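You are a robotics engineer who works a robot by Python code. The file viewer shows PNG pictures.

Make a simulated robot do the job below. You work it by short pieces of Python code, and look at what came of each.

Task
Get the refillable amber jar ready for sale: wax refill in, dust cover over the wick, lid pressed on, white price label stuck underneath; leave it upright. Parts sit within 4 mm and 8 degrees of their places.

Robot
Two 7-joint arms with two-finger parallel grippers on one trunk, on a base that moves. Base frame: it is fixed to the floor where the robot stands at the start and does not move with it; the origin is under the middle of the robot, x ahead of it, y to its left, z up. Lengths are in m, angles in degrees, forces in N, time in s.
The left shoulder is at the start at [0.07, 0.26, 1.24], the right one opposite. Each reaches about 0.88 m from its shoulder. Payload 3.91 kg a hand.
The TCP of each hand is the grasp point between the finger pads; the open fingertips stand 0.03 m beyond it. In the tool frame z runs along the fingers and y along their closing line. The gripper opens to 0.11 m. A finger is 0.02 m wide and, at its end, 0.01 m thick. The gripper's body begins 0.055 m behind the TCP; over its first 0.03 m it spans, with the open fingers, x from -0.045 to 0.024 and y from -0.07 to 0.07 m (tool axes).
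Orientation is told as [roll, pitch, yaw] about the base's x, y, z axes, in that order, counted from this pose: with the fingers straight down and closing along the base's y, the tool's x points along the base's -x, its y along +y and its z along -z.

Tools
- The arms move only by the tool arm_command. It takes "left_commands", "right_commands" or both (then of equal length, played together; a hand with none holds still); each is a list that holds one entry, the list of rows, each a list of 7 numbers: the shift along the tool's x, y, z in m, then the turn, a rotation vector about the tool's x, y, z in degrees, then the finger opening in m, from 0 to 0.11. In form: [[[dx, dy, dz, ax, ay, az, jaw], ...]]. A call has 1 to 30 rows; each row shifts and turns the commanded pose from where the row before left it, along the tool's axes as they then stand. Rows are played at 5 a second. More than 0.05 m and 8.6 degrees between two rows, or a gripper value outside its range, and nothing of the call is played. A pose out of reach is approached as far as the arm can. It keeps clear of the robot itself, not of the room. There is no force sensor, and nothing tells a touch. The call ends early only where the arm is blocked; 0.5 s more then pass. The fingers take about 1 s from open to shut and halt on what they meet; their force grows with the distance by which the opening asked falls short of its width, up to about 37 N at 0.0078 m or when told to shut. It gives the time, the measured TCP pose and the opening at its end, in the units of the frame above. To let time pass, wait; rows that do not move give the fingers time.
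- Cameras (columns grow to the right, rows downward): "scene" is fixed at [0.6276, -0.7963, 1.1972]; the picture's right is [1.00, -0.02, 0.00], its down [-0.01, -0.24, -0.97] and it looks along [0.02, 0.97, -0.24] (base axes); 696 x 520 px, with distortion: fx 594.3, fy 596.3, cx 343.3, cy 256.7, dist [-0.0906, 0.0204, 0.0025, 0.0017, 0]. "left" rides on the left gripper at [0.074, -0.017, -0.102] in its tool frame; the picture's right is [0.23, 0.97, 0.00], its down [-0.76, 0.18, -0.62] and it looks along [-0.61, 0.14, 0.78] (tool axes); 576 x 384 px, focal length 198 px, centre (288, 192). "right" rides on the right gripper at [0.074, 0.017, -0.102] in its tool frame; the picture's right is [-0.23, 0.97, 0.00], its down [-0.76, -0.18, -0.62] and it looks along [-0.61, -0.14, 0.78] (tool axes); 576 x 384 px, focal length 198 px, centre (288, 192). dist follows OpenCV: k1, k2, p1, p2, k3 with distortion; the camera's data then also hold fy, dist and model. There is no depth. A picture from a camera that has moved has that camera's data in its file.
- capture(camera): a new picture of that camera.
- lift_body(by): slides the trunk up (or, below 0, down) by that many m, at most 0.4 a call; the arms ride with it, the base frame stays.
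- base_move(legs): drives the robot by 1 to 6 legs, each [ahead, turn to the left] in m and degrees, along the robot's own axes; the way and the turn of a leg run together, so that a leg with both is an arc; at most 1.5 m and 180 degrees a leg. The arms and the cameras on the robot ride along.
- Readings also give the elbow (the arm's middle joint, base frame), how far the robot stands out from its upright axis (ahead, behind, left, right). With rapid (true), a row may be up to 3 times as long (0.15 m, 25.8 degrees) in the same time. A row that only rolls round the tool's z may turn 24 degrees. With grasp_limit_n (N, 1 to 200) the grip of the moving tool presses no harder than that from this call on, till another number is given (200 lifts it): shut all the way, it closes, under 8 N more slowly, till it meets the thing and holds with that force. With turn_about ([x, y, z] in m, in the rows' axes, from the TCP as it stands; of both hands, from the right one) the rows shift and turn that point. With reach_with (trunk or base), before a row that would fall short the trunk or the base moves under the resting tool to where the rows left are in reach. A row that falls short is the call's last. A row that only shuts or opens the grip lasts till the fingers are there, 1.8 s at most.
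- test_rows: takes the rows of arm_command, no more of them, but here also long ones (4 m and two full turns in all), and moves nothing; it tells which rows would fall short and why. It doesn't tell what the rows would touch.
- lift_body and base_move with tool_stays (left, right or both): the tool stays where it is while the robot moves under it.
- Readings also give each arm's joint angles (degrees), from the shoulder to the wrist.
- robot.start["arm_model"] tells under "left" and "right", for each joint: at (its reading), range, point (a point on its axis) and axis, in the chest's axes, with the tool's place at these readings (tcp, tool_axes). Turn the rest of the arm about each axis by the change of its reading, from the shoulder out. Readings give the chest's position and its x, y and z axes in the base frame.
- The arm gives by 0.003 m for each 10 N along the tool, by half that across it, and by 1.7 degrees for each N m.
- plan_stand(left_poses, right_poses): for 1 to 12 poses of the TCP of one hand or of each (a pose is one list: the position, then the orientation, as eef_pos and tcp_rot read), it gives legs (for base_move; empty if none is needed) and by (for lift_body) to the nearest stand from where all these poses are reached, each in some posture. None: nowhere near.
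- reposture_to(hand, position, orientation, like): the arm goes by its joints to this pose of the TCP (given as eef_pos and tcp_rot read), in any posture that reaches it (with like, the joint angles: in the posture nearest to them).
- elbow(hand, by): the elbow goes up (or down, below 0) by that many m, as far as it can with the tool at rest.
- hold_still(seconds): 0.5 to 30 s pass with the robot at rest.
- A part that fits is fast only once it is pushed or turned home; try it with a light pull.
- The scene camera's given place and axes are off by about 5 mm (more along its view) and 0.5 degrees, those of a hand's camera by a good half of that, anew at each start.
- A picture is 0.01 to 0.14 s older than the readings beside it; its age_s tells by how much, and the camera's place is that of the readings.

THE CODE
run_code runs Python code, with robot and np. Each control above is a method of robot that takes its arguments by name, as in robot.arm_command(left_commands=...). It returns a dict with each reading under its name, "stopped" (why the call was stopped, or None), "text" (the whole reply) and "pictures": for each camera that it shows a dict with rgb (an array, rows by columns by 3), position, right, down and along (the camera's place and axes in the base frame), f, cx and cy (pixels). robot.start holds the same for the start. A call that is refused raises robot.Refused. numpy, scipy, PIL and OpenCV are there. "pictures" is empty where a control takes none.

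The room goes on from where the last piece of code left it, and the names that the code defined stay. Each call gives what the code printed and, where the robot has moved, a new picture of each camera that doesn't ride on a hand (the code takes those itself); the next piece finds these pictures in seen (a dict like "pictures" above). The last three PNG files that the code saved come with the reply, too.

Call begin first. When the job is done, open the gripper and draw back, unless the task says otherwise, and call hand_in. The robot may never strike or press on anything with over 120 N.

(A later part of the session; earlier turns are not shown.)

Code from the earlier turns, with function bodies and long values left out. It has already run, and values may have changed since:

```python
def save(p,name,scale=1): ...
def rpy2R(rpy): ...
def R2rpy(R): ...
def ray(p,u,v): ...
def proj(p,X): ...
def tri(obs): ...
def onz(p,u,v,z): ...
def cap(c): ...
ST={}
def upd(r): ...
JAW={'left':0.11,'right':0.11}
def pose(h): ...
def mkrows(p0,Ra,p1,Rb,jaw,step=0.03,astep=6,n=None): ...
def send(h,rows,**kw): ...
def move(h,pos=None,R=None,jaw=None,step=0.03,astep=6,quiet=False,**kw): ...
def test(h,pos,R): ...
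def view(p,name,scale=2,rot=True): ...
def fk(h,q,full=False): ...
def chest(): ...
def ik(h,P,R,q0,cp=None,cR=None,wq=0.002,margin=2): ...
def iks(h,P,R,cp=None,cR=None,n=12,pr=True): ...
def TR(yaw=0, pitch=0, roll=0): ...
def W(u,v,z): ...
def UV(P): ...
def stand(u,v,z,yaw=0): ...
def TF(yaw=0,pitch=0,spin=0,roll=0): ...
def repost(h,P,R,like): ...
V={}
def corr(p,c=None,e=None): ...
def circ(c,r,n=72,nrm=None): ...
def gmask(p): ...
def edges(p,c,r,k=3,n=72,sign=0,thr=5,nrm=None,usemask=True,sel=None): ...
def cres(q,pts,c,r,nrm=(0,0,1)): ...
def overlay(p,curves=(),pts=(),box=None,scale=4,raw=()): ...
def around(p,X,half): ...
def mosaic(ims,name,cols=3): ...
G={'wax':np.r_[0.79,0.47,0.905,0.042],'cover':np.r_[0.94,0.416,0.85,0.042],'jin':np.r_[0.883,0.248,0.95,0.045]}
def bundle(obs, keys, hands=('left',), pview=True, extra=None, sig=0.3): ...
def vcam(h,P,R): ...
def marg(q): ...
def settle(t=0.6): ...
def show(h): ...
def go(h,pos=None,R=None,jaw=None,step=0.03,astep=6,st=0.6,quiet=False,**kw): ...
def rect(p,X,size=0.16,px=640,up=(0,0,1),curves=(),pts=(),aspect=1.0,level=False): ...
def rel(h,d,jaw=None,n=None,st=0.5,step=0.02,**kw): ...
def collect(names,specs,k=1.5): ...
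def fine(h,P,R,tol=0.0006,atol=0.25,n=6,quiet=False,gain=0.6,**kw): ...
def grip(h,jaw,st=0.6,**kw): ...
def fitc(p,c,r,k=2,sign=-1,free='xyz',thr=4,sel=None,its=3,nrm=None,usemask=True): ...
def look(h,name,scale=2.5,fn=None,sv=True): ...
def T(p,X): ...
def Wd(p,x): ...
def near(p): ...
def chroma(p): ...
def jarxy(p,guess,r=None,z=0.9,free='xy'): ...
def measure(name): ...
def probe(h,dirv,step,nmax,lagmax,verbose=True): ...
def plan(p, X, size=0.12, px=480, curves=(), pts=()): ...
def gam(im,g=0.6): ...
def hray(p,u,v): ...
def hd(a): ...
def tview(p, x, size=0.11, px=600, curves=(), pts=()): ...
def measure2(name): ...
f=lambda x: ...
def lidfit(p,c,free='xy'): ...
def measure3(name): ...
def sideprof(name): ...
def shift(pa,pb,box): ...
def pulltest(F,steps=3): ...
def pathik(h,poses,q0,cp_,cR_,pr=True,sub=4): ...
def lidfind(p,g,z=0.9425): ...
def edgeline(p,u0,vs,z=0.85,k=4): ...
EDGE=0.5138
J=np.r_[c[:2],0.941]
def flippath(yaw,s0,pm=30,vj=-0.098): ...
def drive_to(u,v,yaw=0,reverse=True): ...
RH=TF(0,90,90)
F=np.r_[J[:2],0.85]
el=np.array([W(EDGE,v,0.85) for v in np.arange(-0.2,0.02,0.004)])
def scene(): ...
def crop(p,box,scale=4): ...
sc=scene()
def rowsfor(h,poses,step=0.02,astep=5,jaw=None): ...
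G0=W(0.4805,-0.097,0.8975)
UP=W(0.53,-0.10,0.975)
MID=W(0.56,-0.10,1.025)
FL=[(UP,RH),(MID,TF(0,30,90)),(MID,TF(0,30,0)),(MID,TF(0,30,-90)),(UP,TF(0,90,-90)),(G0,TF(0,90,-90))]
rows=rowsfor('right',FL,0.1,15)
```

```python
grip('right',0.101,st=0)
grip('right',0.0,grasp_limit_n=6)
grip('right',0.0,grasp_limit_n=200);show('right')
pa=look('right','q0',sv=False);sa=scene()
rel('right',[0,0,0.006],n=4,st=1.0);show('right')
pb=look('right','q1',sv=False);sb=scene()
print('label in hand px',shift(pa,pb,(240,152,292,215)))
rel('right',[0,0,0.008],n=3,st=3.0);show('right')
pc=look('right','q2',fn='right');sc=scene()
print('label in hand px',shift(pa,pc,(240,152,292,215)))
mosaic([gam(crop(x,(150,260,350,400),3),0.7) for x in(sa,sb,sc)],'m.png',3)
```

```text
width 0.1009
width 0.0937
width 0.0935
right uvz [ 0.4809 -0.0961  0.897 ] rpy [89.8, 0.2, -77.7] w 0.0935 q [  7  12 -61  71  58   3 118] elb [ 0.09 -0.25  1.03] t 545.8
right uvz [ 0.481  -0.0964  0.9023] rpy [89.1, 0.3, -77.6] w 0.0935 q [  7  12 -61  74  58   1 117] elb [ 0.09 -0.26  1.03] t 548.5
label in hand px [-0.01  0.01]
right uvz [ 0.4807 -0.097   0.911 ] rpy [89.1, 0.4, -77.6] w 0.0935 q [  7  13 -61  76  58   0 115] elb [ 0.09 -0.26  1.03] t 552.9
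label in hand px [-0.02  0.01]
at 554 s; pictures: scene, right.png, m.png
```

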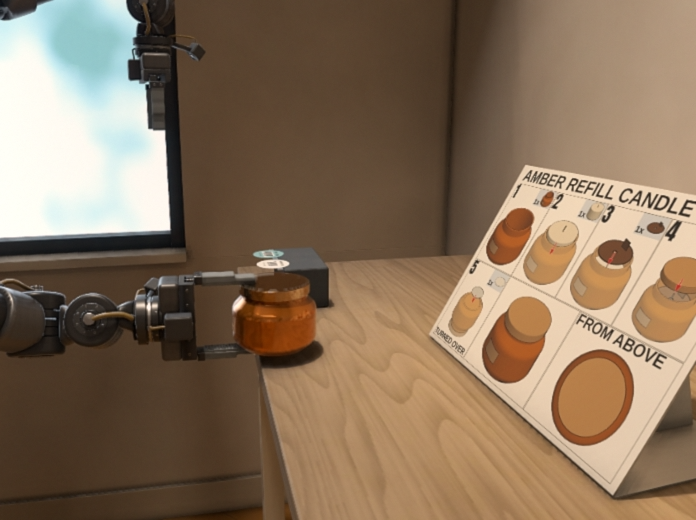

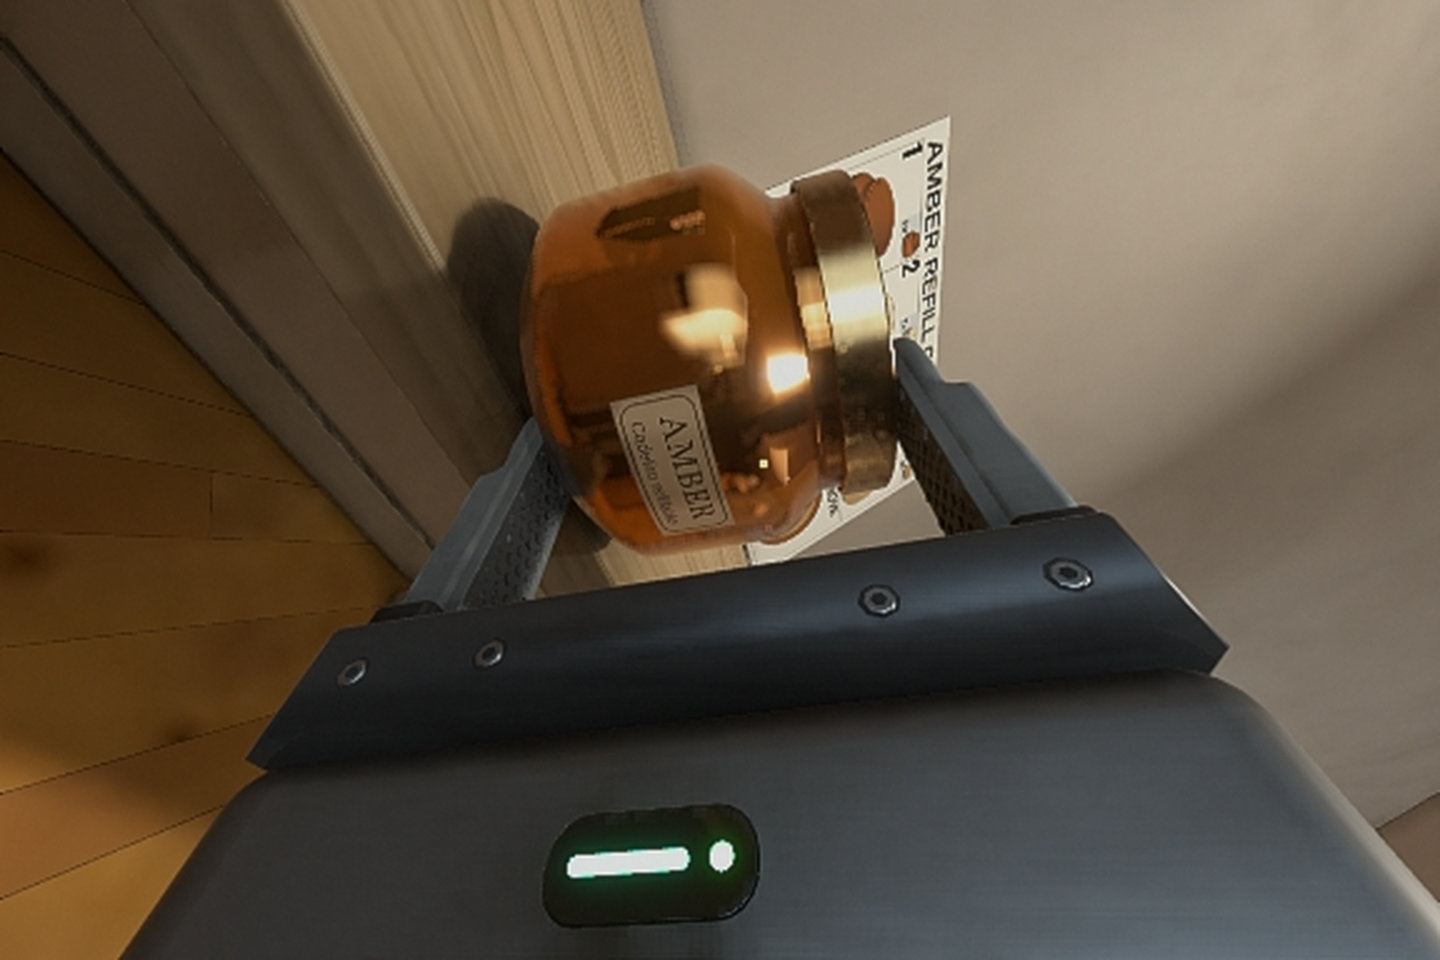

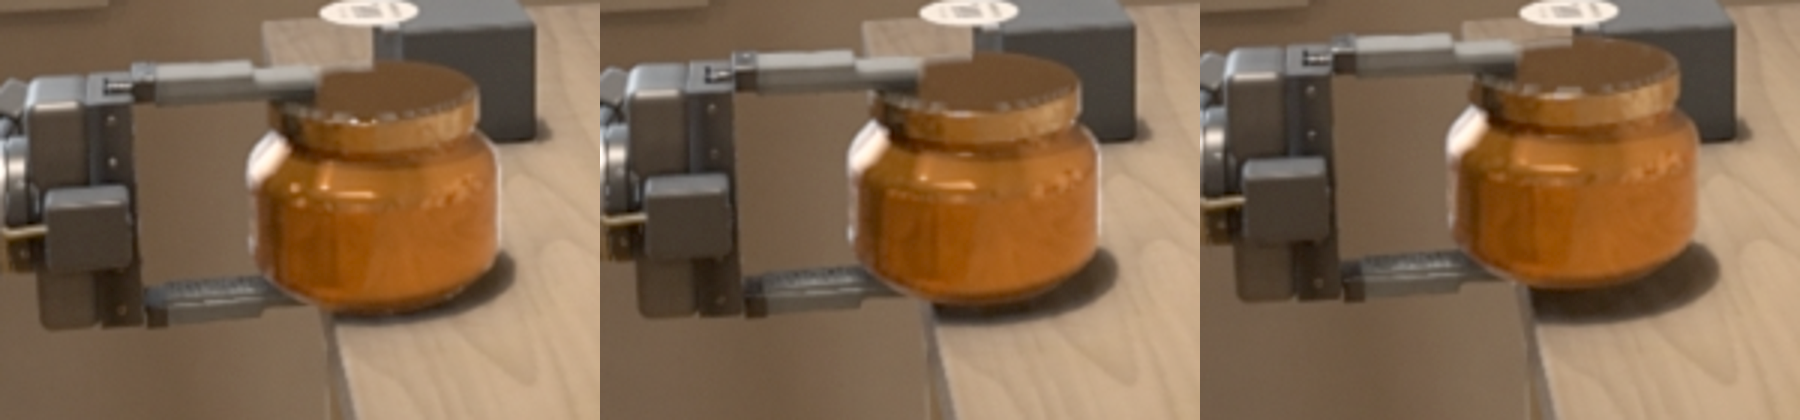

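```python
def slip(name):
    p=look('right',name,fn='right');print('   slip px',shift(V['q0'],p,(240,152,292,215)),ST['right_gripper_width']);return p
go('right',W(0.485,-0.098,0.945),RH,step=0.008)
go('right',UP,RH,step=0.008);slip('q3')
go('right',MID,TF(0,30,90),step=0.008,astep=3);slip('q4');s1=scene()
go('right',MID,TF(0,30,0),step=0.008,astep=3);slip('q5');s2=scene()
mosaic([gam(crop(x,(150,100,450,400),2),0.7) for x in(s1,s2)],'m.png',2)
```

```text
right uvz [ 0.4843 -0.0976  0.944 ] rpy [90.3, -0.3, -77.6] w 0.0935 q [  7  16 -62  84  59  -4 111] elb [ 0.1  -0.28  1.03] t 558.0
right uvz [ 0.5294 -0.1004  0.9762] rpy [89.9, 0.1, -78.0] w 0.0935 q [ 13  16 -61  85  57 -10 110] elb [ 0.13 -0.28  1.04] t 560.7
   slip px [-0.02 -0.08] 0.0935
right uvz [ 0.5632 -0.1013  1.0251] rpy [30.2, 0.2, -77.6] w 0.0935 q [ 23   4 -26 100  19 -92  98] elb [ 0.21 -0.22  1.06] t 566.9
   slip px [-0.03 -0.15] 0.0935
right uvz [ 0.5577 -0.0989  1.0234] rpy [0.1, -30.1, 12.0] w 0.0935 q [ 22   1 -16 101 -18 -92  34] elb [ 0.21 -0.21  1.06] t 575.6
   slip px [ 0.02 -0.06] 0.0935
at 577 s; pictures: scene, right.png, m.png
```

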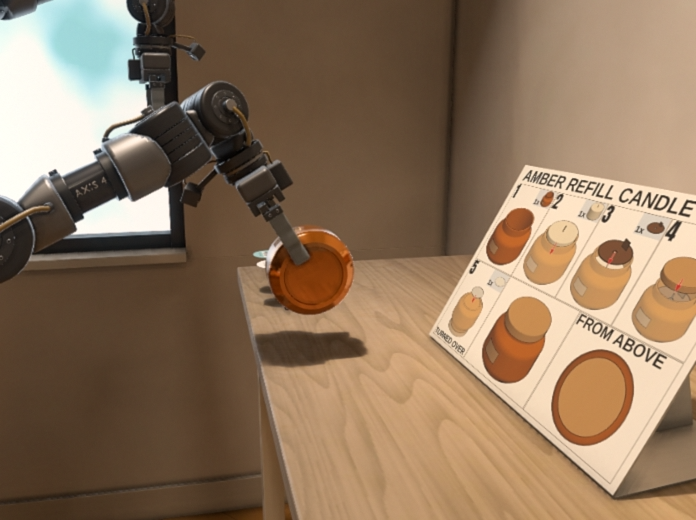

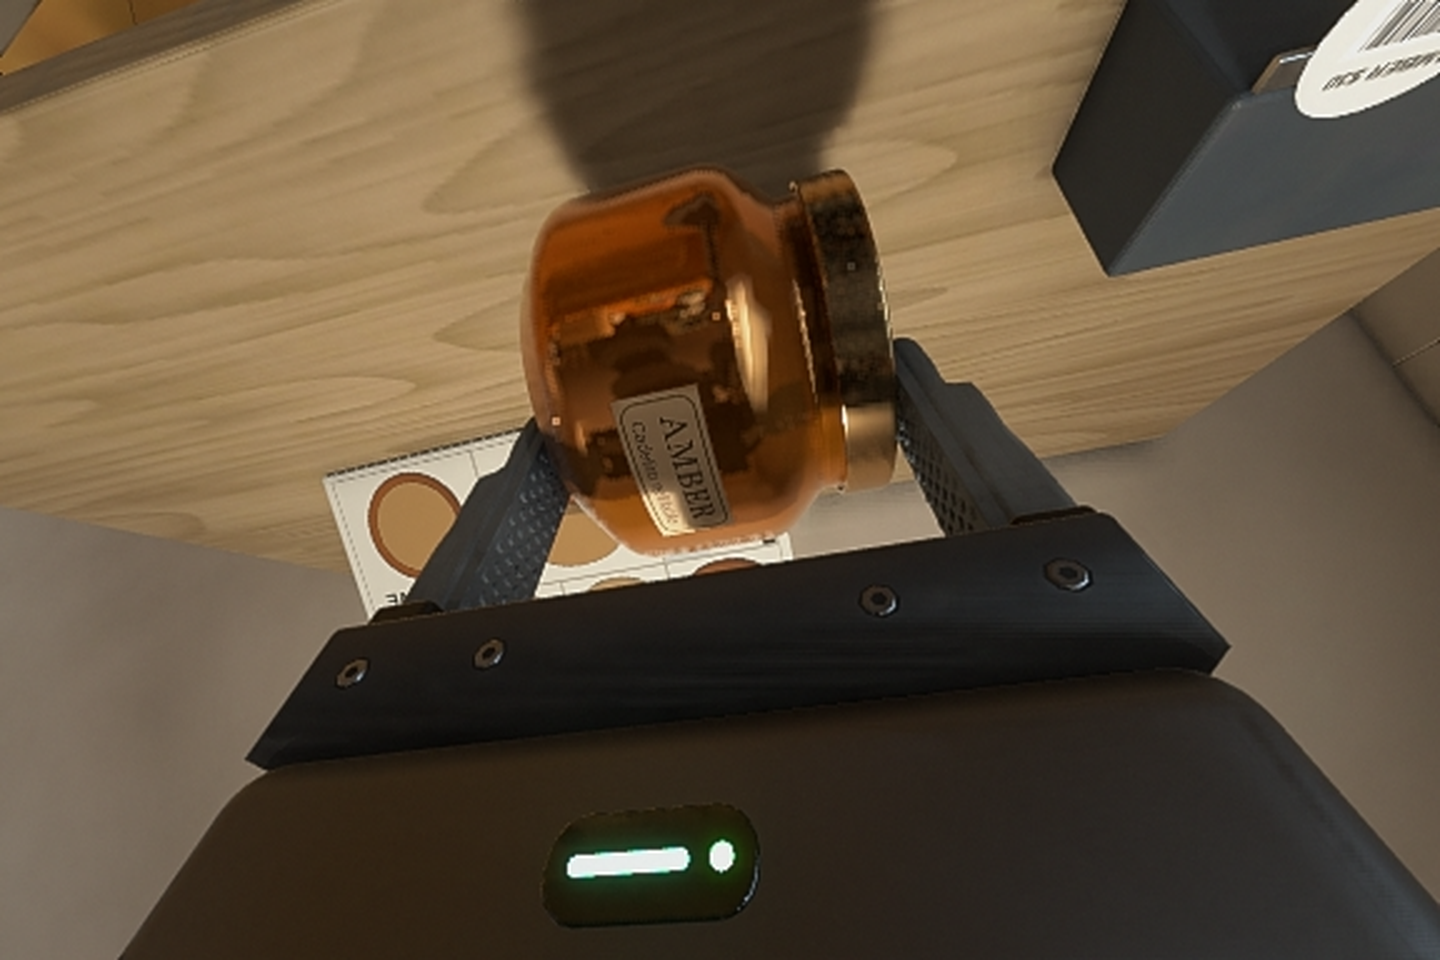

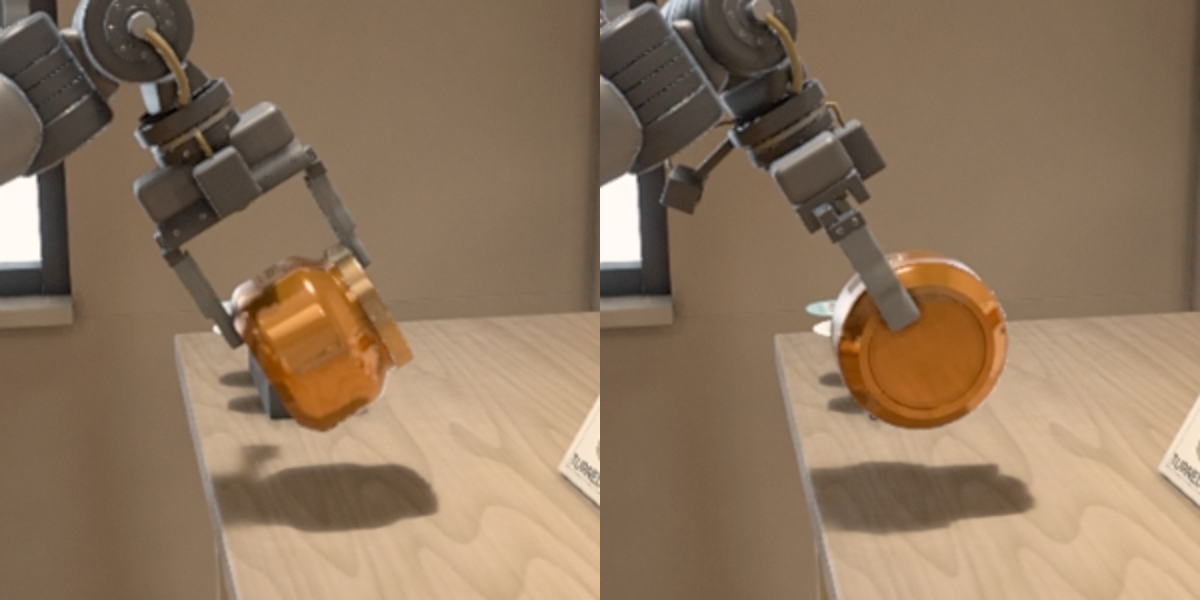

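```python
go('right',MID,TF(0,30,-90),step=0.008,astep=3);slip('q6');s1=scene()
go('right',(MID+UP)/2,TF(0,60,-90),step=0.008,astep=1.5);slip('q7');s2=scene()
RI=TF(0,90,-90)
go('right',UP,RI,step=0.008,astep=2);slip('q8');s3=scene()
mosaic([gam(crop(x,(150,130,420,400),2),0.7) for x in(s1,s2,s3)],'m.png',3)
```

```text
right uvz [ 0.561  -0.0994  1.0249] rpy [-30.2, 0.5, 102.0] w 0.0935 q [ 26  -3  -4  96 -60 -94 -27] elb [ 0.22 -0.18  1.07] t 586.6
   slip px [ 2.87 -1.54] 0.0935
right uvz [ 0.5423 -0.1007  0.9993] rpy [-59.5, -0.3, 102.5] w 0.0935 q [  64   29 -119  104   37  -73  -10] elb [ 0.33 -0.36  1.23] t 592.9
   slip px [ 0.07 -0.11] 0.0935
right uvz [ 0.5316 -0.1008  0.9749] rpy [-89.9, 0.2, 102.4] w 0.0935 q [  35   20 -105   78   84  -32  -53] elb [ 0.24 -0.3   1.1 ] t 598.1
   slip px [ 0.04 -0.04] 0.0935
at 599 s; pictures: scene, right.png, m.png
```

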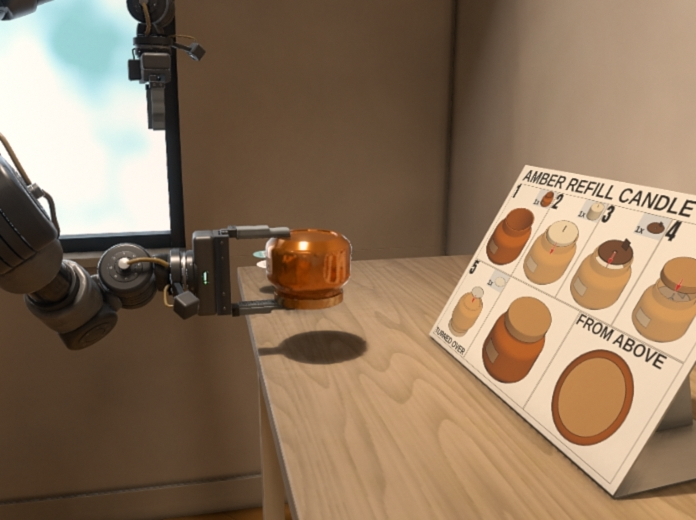

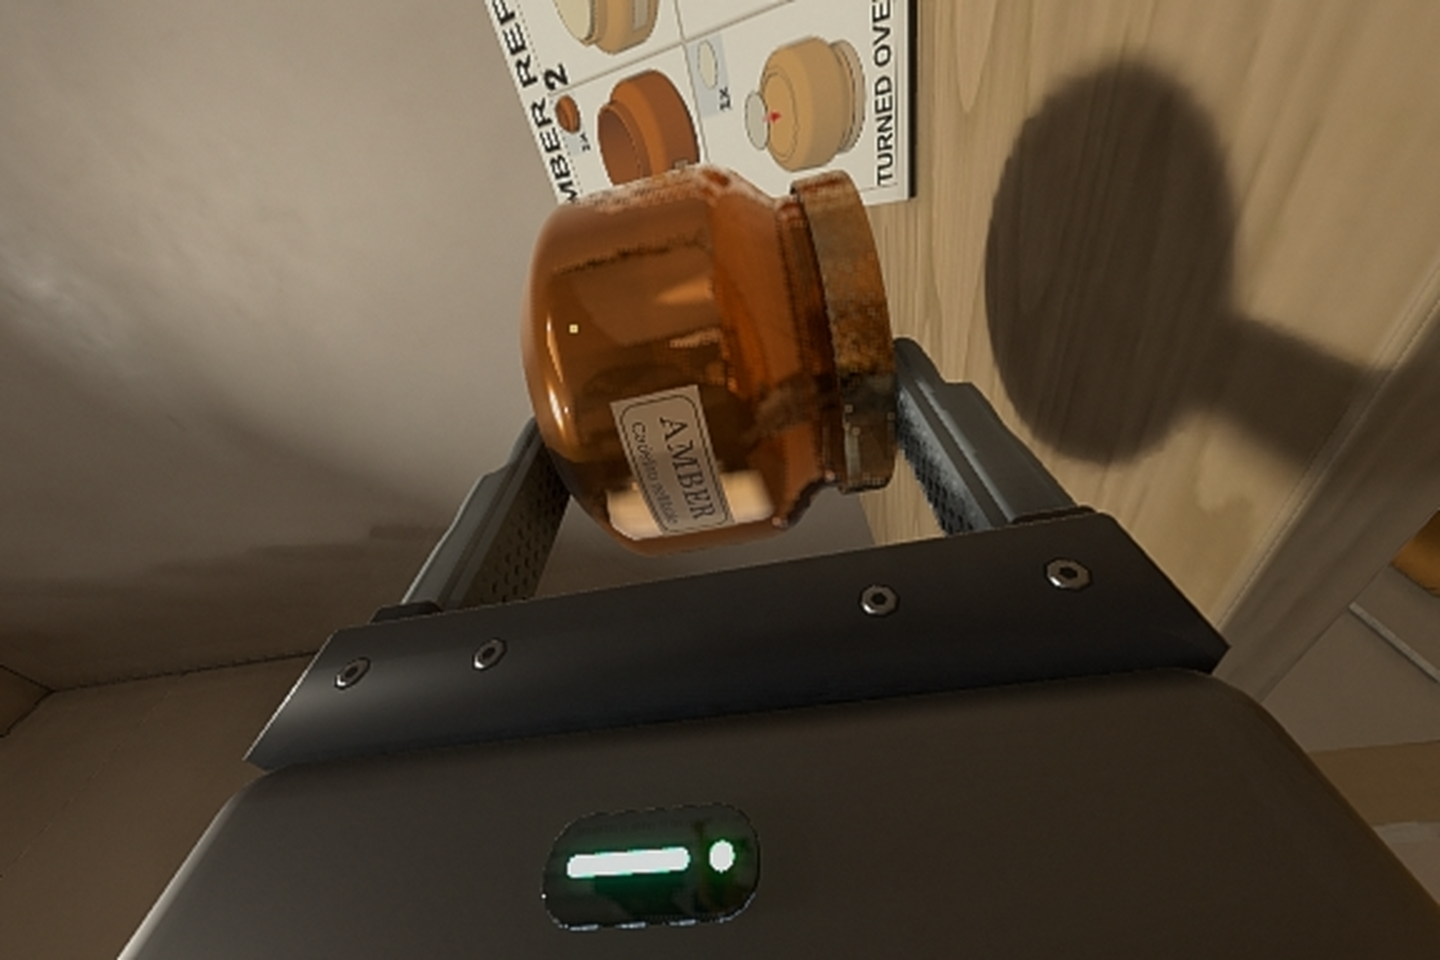

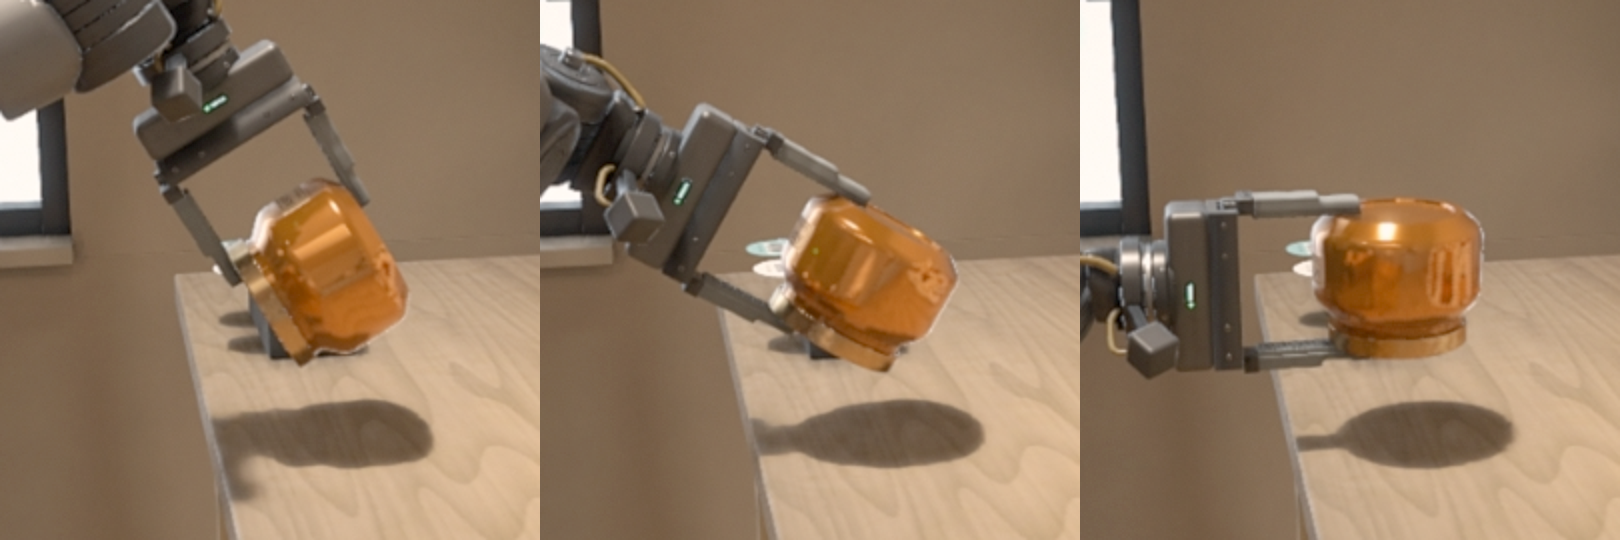

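```python
r=upd(robot.elbow(hand='right',by=-0.06));print(r['stopped']);settle();show('right')
go('right',W(0.478,-0.098,0.945),RI,step=0.008)
go('right',W(0.479,-0.098,0.915),RI,step=0.006)
fine('right',W(0.4795,-0.098,0.906),RI,tol=0.001,n=3);show('right')
z0=pose('right')[0][2]
for i in range(7):
    rel('right',[0,0,-0.002]);P,R=pose('right');lag=0.002*(i+1)-(z0-P[2]);print(UV(P),round(lag,4),ST['right_tcp_rot'])
    if P[2]<0.8975 or lag>0.002: break
slip('q9');s1=scene();mosaic([gam(crop(s1,(150,260,350,400),5),0.7)],'m.png',1)
```

```text
None
right uvz [ 0.5319 -0.1003  0.9751] rpy [-89.9, 0.2, 102.4] w 0.0935 q [ 10  14 -55  86  52  -7 -72] elb [ 0.12 -0.27  1.03] t 603.5
right uvz [ 0.48   -0.097   0.9449] rpy [-90.1, -0.5, 102.4] w 0.0935 q [  4  14 -56  86  55  -1 -72] elb [ 0.08 -0.27  1.03] t 606.3
right uvz [ 0.4779 -0.0982  0.914 ] rpy [-89.8, 0.2, 102.4] w 0.0935 q [  4  12 -56  78  54   3 -68] elb [ 0.08 -0.26  1.03] t 608.5
fine 2 err mm [-0.2 -0.3 -0.6] deg [-0.12  0.08  0.2 ]
right uvz [ 0.4793 -0.0983  0.9054] rpy [-89.9, 0.1, 102.5] w 0.0935 q [  4  11 -55  75  54   5 -67] elb [ 0.08 -0.25  1.03] t 611.2
[ 0.4809 -0.0979  0.9038] 0.0004 [-89.9, 0.1, 102.5]
[ 0.4799 -0.0977  0.9002] -0.0012 [-89.9, 0.1, 102.5]
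[ 0.4815 -0.0987  0.8978] -0.0016 [-89.9, 0.1, 102.5]
[ 0.4807 -0.0975  0.8975] 0.0001 [-90.1, 0.0, 102.4]
[ 0.4801 -0.0975  0.897 ] 0.0016 [-90.4, -0.1, 102.2]
   slip px [ 0.03 -0.03] 0.0935
at 618 s; pictures: scene, right.png, m.png
```

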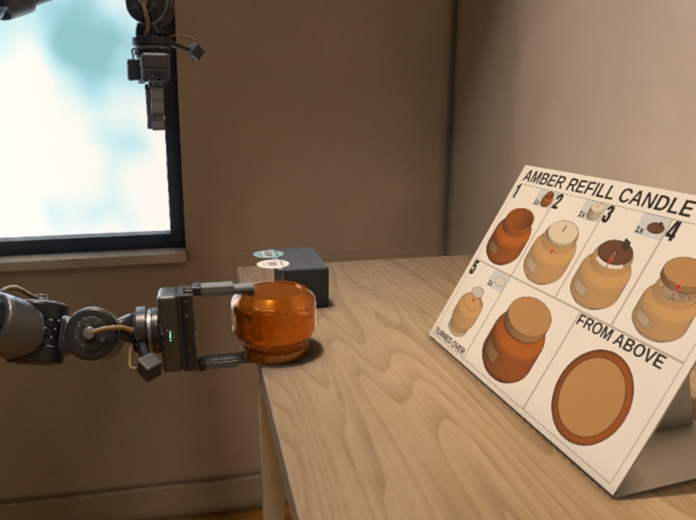

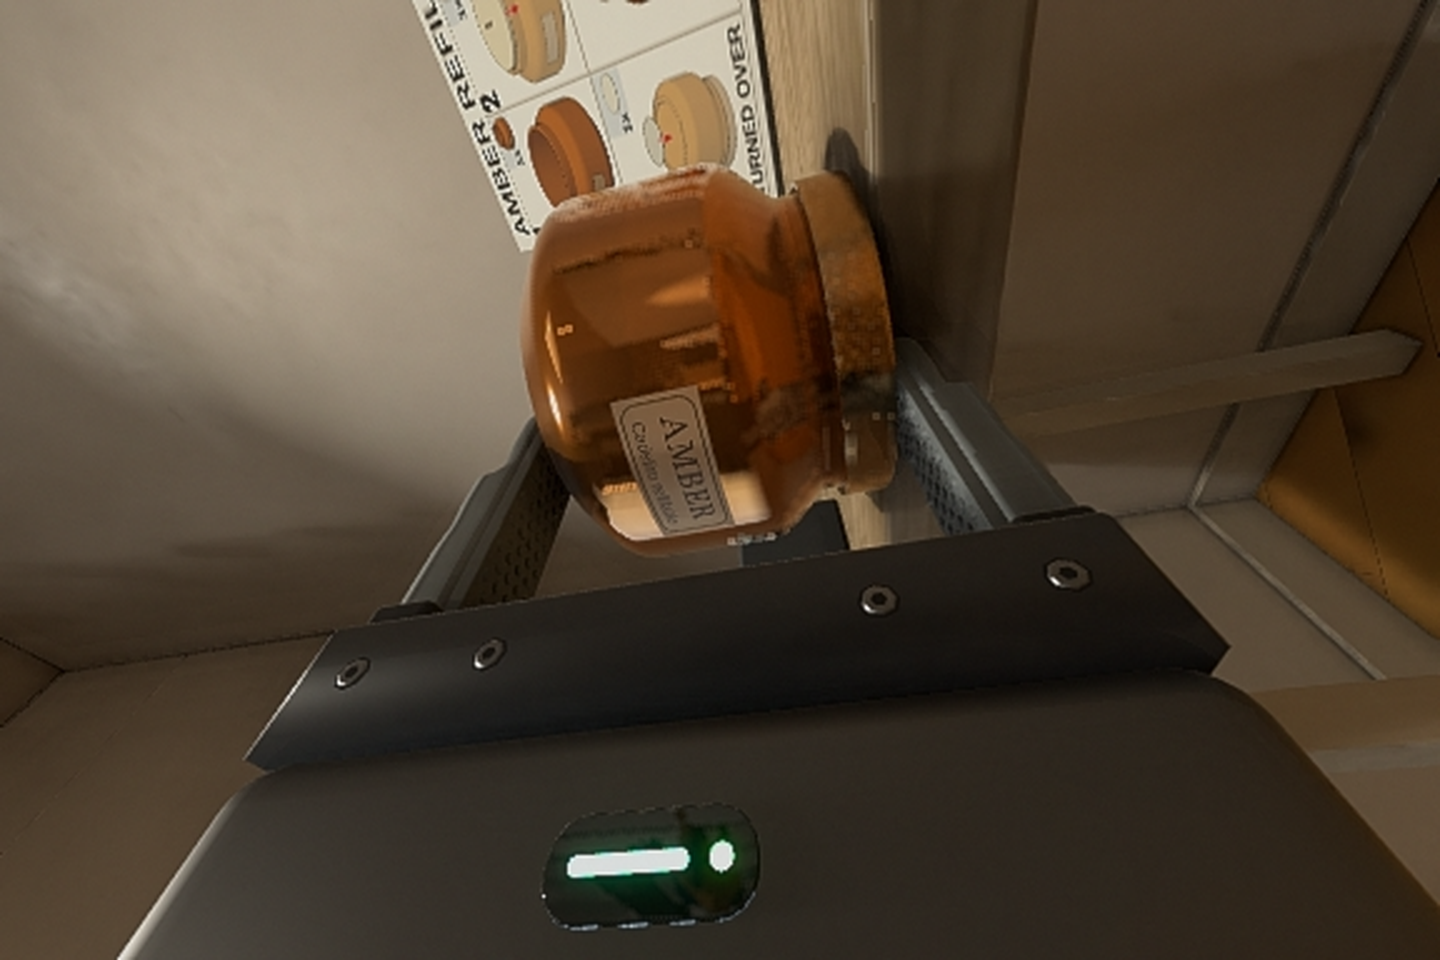

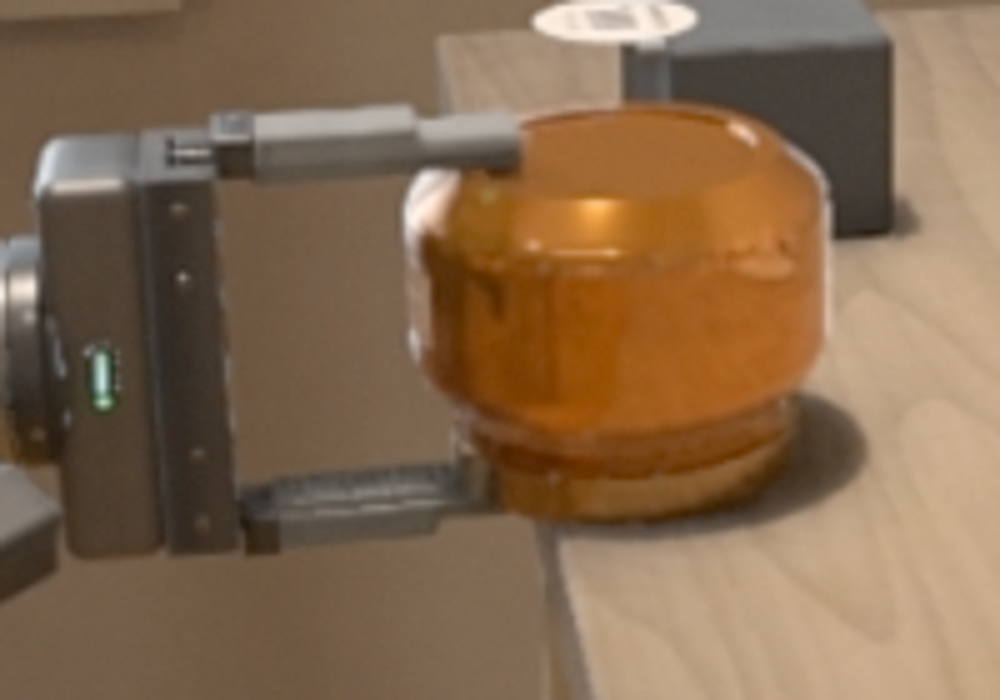

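```python
grip('right',0.098);grip('right',0.11);show('right')
pa=look('right','r0',sv=False);print(shift(V['q9'],pa,(240,152,292,215)))
rel('right',hd(180)*0.07,step=0.008);show('right')
look('right','r1',fn='right');
```

```text
width 0.0986
width 0.1101
right uvz [ 0.4803 -0.0982  0.8964] rpy [-91.0, -0.1, 102.4] w 0.1101 q [  5  10 -55  71  54   8 -64] elb [ 0.08 -0.24  1.02] t 623.0
[-1.11 -0.52]
right uvz [ 0.4086 -0.1003  0.8957] rpy [-91.0, 0.0, 102.4] w 0.1101 q [ -3  13 -57  79  59  10 -68] elb [ 0.03 -0.26  1.02] t 625.7
at 626 s; pictures: scene, right.png
```

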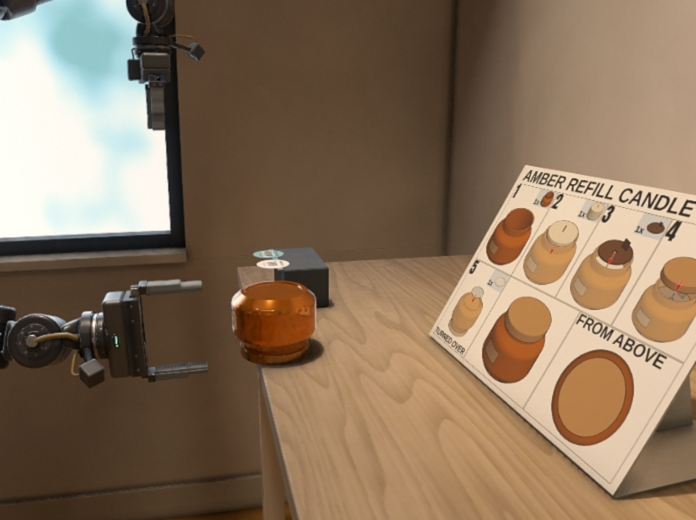

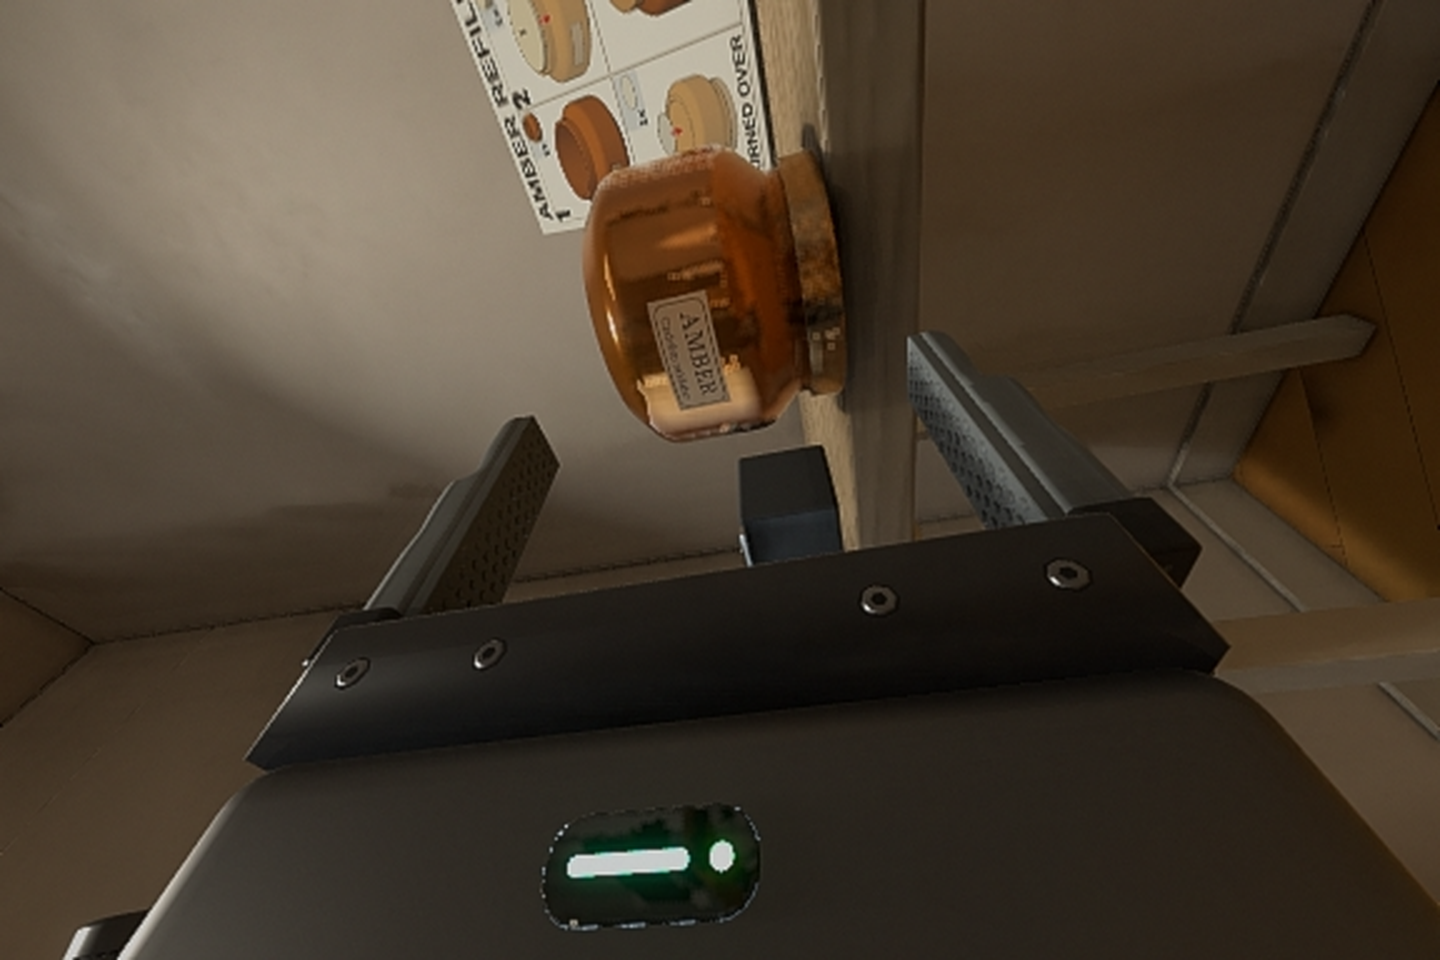

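```python
go('right',W(0.40,-0.18,0.98),RI)
test('left',W(0.52,0.12,1.02),TF(0,0,170))
go('left',W(0.50,0.16,1.10),TF(0,0,170),jaw=0.11)
go('left',W(0.545,0.115,1.0),TF(0,0,170),step=0.02);look('left','s1')
go('left',W(0.545,0.10,1.0),TF(0,0,90),step=0.02);look('left','s2')
go('left',W(0.545,0.115,1.0),TF(0,0,25),step=0.02);look('left','s3');
```

```text
right uvz [ 0.4011 -0.1786  0.9821] rpy [-89.5, -0.2, 102.5] w 0.1101 q [ -6  29 -56 106  59  -3 -74] elb [ 0.01 -0.36  1.06] t 627.7
every row is in reach
left uvz [0.5015 0.1613 1.1016] rpy [0.1, 0.0, -157.7] w 0.11 q [ 102   11 -117   92  -64   10    1] elb [0.41 0.36 1.46] t 630.1
left uvz [0.5453 0.1155 0.9995] rpy [0.1, 0.0, -157.7] w 0.11 q [  89   -2 -123   65  -59   12   -9] elb [0.41 0.28 1.37] t 632.4
left uvz [0.5433 0.0998 0.9984] rpy [-0.2, 0.2, -77.5] w 0.11 q [  83   -2 -110   60  -70    4   64] elb [0.41 0.28 1.35] t 636.3
left uvz [0.5431 0.1145 0.998 ] rpy [0.3, -0.1, -12.8] w 0.11 q [  82    1 -106   61  -72    1  127] elb [0.41 0.29 1.34] t 639.6
at 640 s; pictures: scene, s1.png, s2.png, s3.png
```

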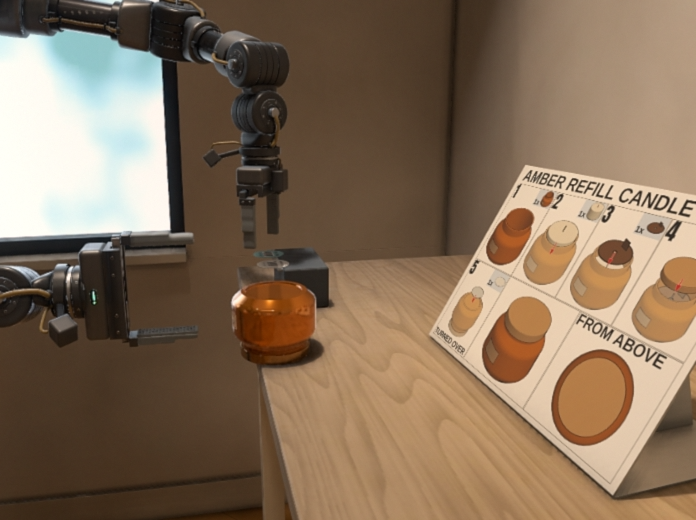

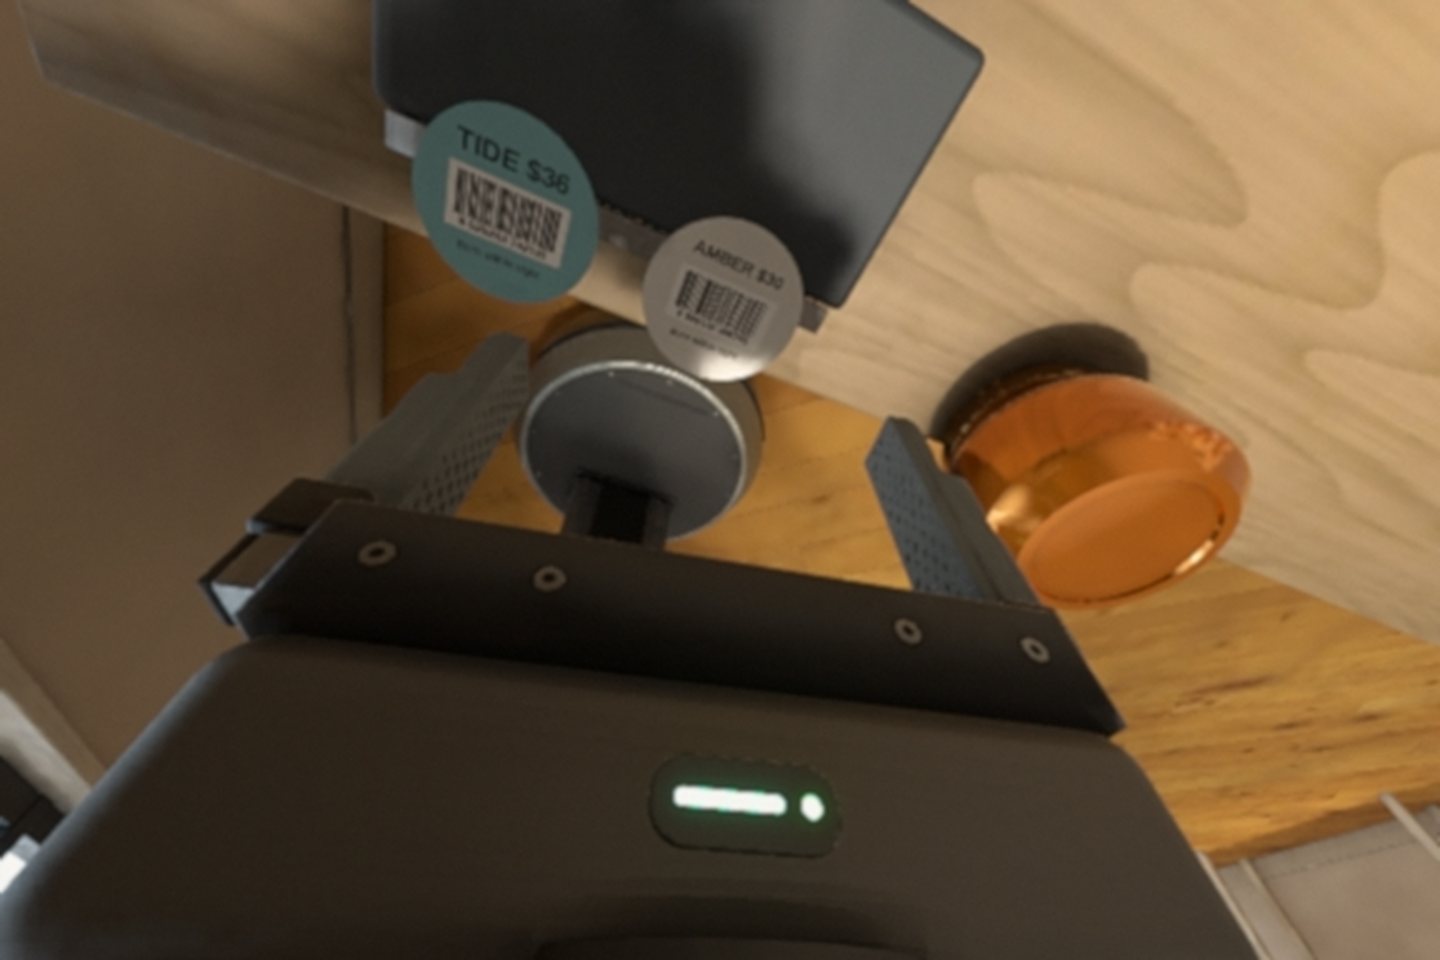

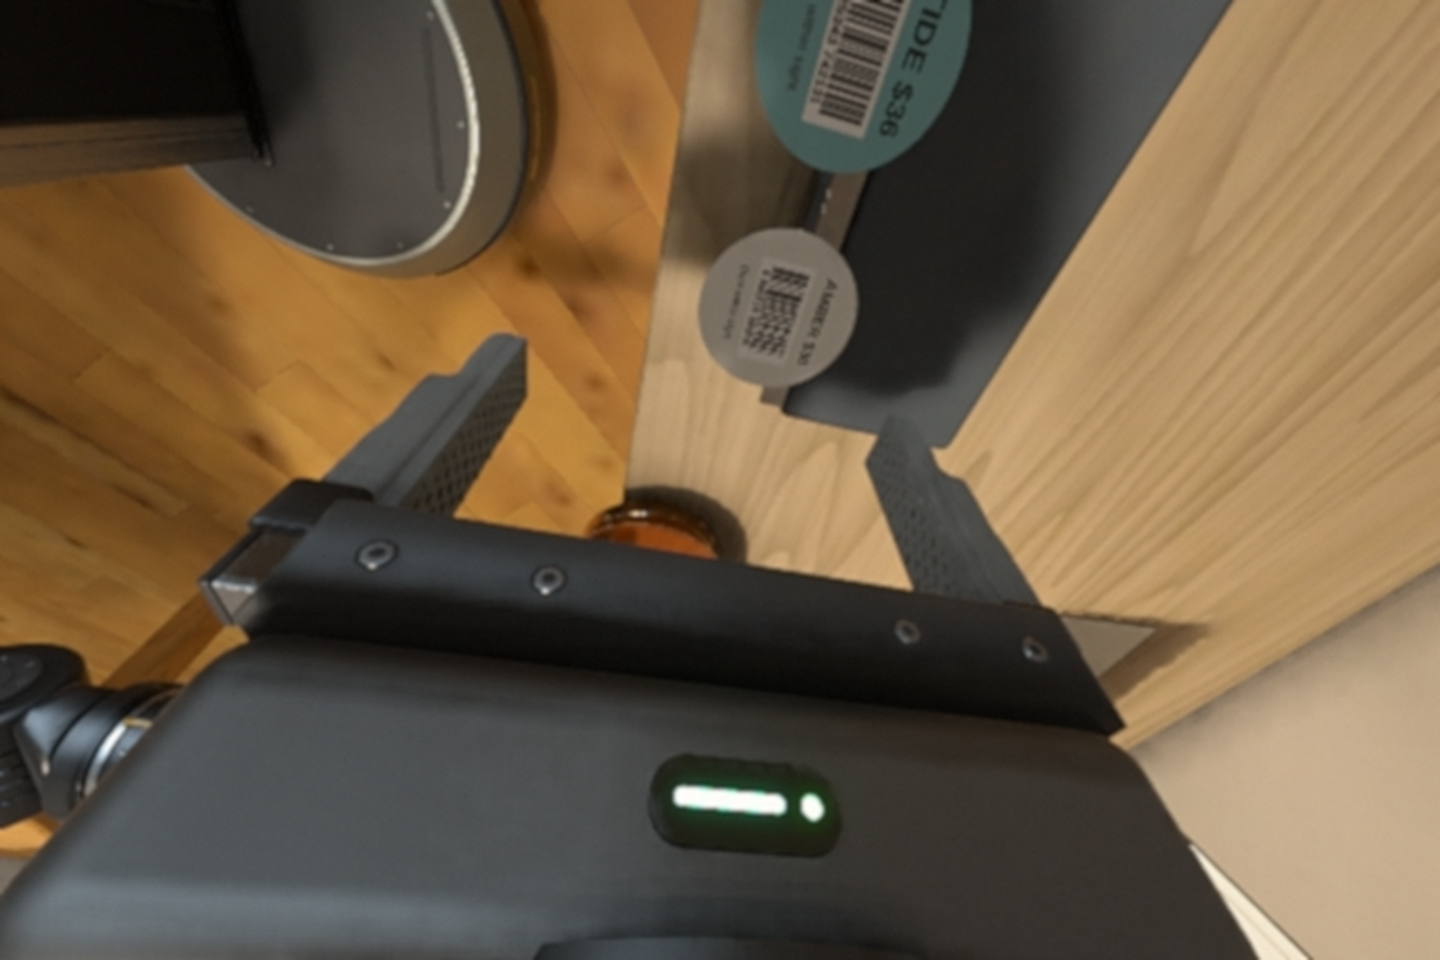

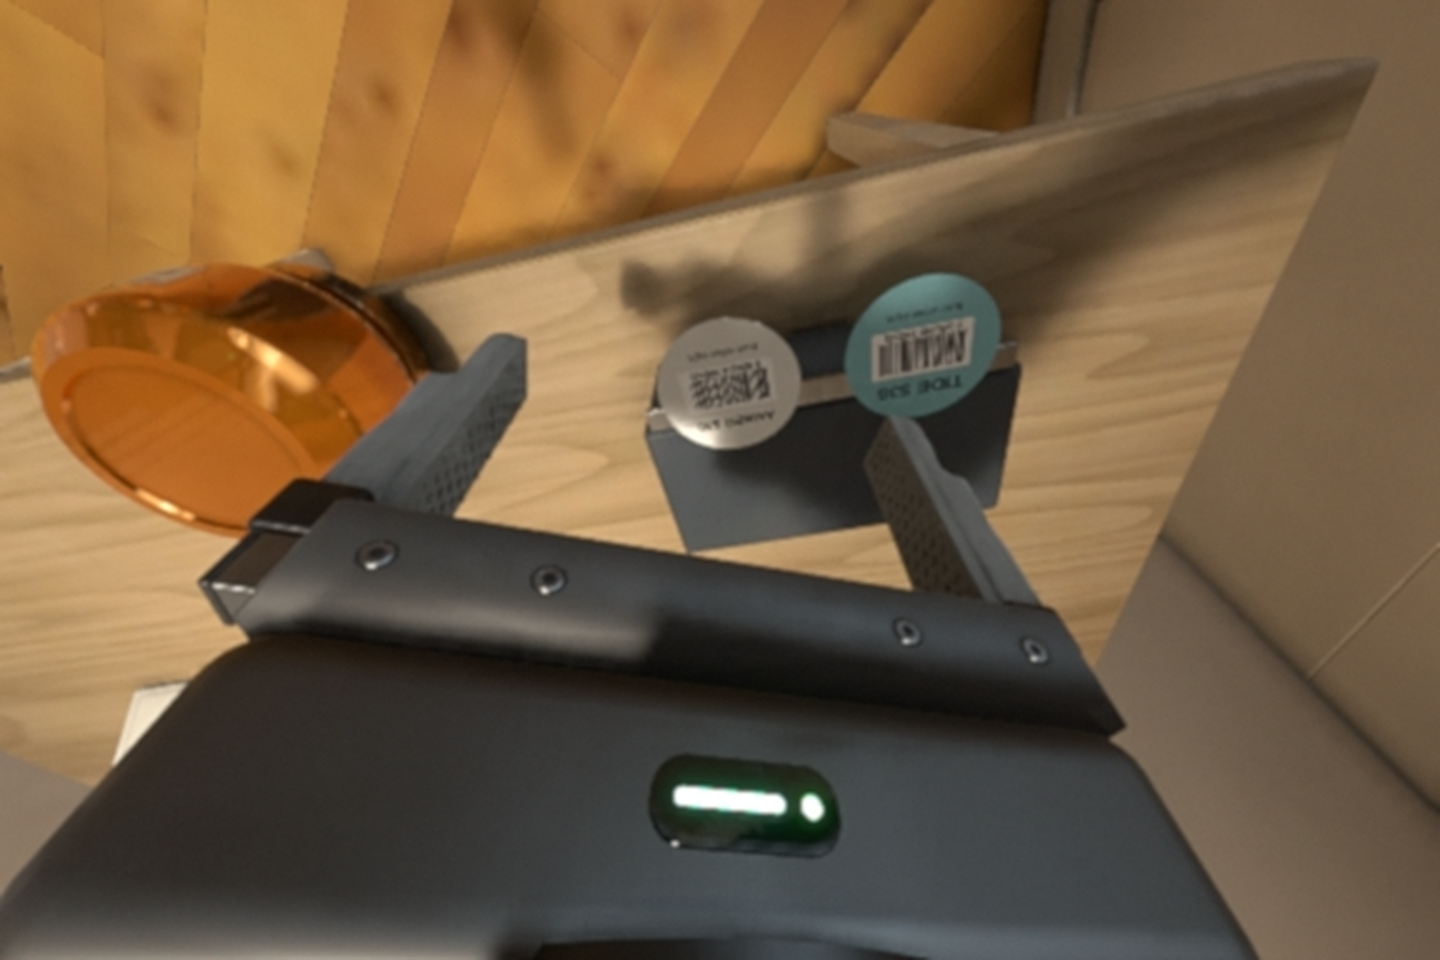

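```python
G['lab']=np.r_[W(0.564,0.1167,0.926),0.0293]
for it in range(2):
    O=[('lab',n,edges(V[n],G['lab'][:3],G['lab'][3],k=3 if it==0 else 1.5,sign=0,thr=4)) for n in ['s1','s2','s3','o6']]
    bundle(O,['lab'],hands=())
LB=G['lab'][:3].copy();LR=G['lab'][3]
JB=W(0.5375,-0.098,0.944)
ims=[plan(V[n],LB,0.09,480,curves=[circ(LB,LR)]) for n in['s1','s3']]+[plan(V[n],JB,0.13,480,curves=[circ(JB,0.041,36),circ(JB,0.048,36)]) for n in['s1','s3']]
mosaic(ims,'m.png',4)
def labpath(s0,y1,y2,pt):
    g=LB-hd(y1)*(LR+0.03-0.012)
    z2=TF(y2,pt,s0)[:,2];pl_=JB+[0,0,0.012]-z2*(LR+0.018)
    return [(g-hd(y1)*0.07,TF(y1,90,s0)),(g,TF(y1,90,s0)),(g+[0,0,0.07]-hd(y1)*0.03,TF(y1,90,s0)),(pl_+[0,0,0.05],TF(y2,pt,s0)),(pl_,TF(y2,pt,s0)),(pl_-z2*0.05,TF(y2,pt,s0))]
for s0 in[90,-90]:
  for y1,y2 in [(0,-20),(0,-45),(-20,-45),(-20,-70)]:
    print(s0,y1,y2,round(pathik('left',labpath(s0,y1,y2,72),[0,10,-30,90,30,0,90 if s0<0 else -90],*chest(),pr=False,sub=2),1))
print(pathik('left',labpath(-90,0,-45,72),[0,10,-30,90,30,0,90],*chest()))
```

```text
lab [0.5246 0.2345 0.9242 0.0294] uv [0.5625 0.1174 0.9242] sd [0.0003 0.0003 0.0006 0.0001]
rms 0.51 view err 0.0007 0.14
lab [0.5245 0.2345 0.9241 0.0294] uv [0.5624 0.1174 0.9241] sd [0.0003 0.0003 0.0006 0.0001]
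rms 0.4 view err 0.0006 0.15
90 0 -20 15.3
90 0 -45 20.4
90 -20 -45 29.3
90 -20 -70 32.8
-90 0 -20 13.4
-90 0 -45 18.3
-90 -20 -45 23.6
-90 -20 -70 25.4
    [0.45 0.12 0.92] [ -4.  -3. -46.  78.  47.  12.  96.] 20 elb [0.03 0.28 1.02]
    [0.52 0.12 0.92] [  6.  -5. -44.  68.  45.  10. 101.] 18 elb [0.09 0.27 1.03]
    [0.49 0.12 0.99] [  2.  -0. -49.  90.  49.  -1.  90.] 23 elb [0.07 0.29 1.02]
    [ 0.51 -0.07  1.02] [ 20.   2. -51.  90.  -1. -30. 108.] 25 elb [0.18 0.3  1.05]
    [ 0.51 -0.07  0.97] [ 19.   1. -52.  81.   0. -21. 106.] 24 elb [0.18 0.3  1.05]
    [ 0.47 -0.03  0.99] [ 13.   6. -50.  93.  -1. -26. 105.] 29 elb [0.14 0.33 1.03]
18.342210632746564
at 640 s; pictures: m.png
```

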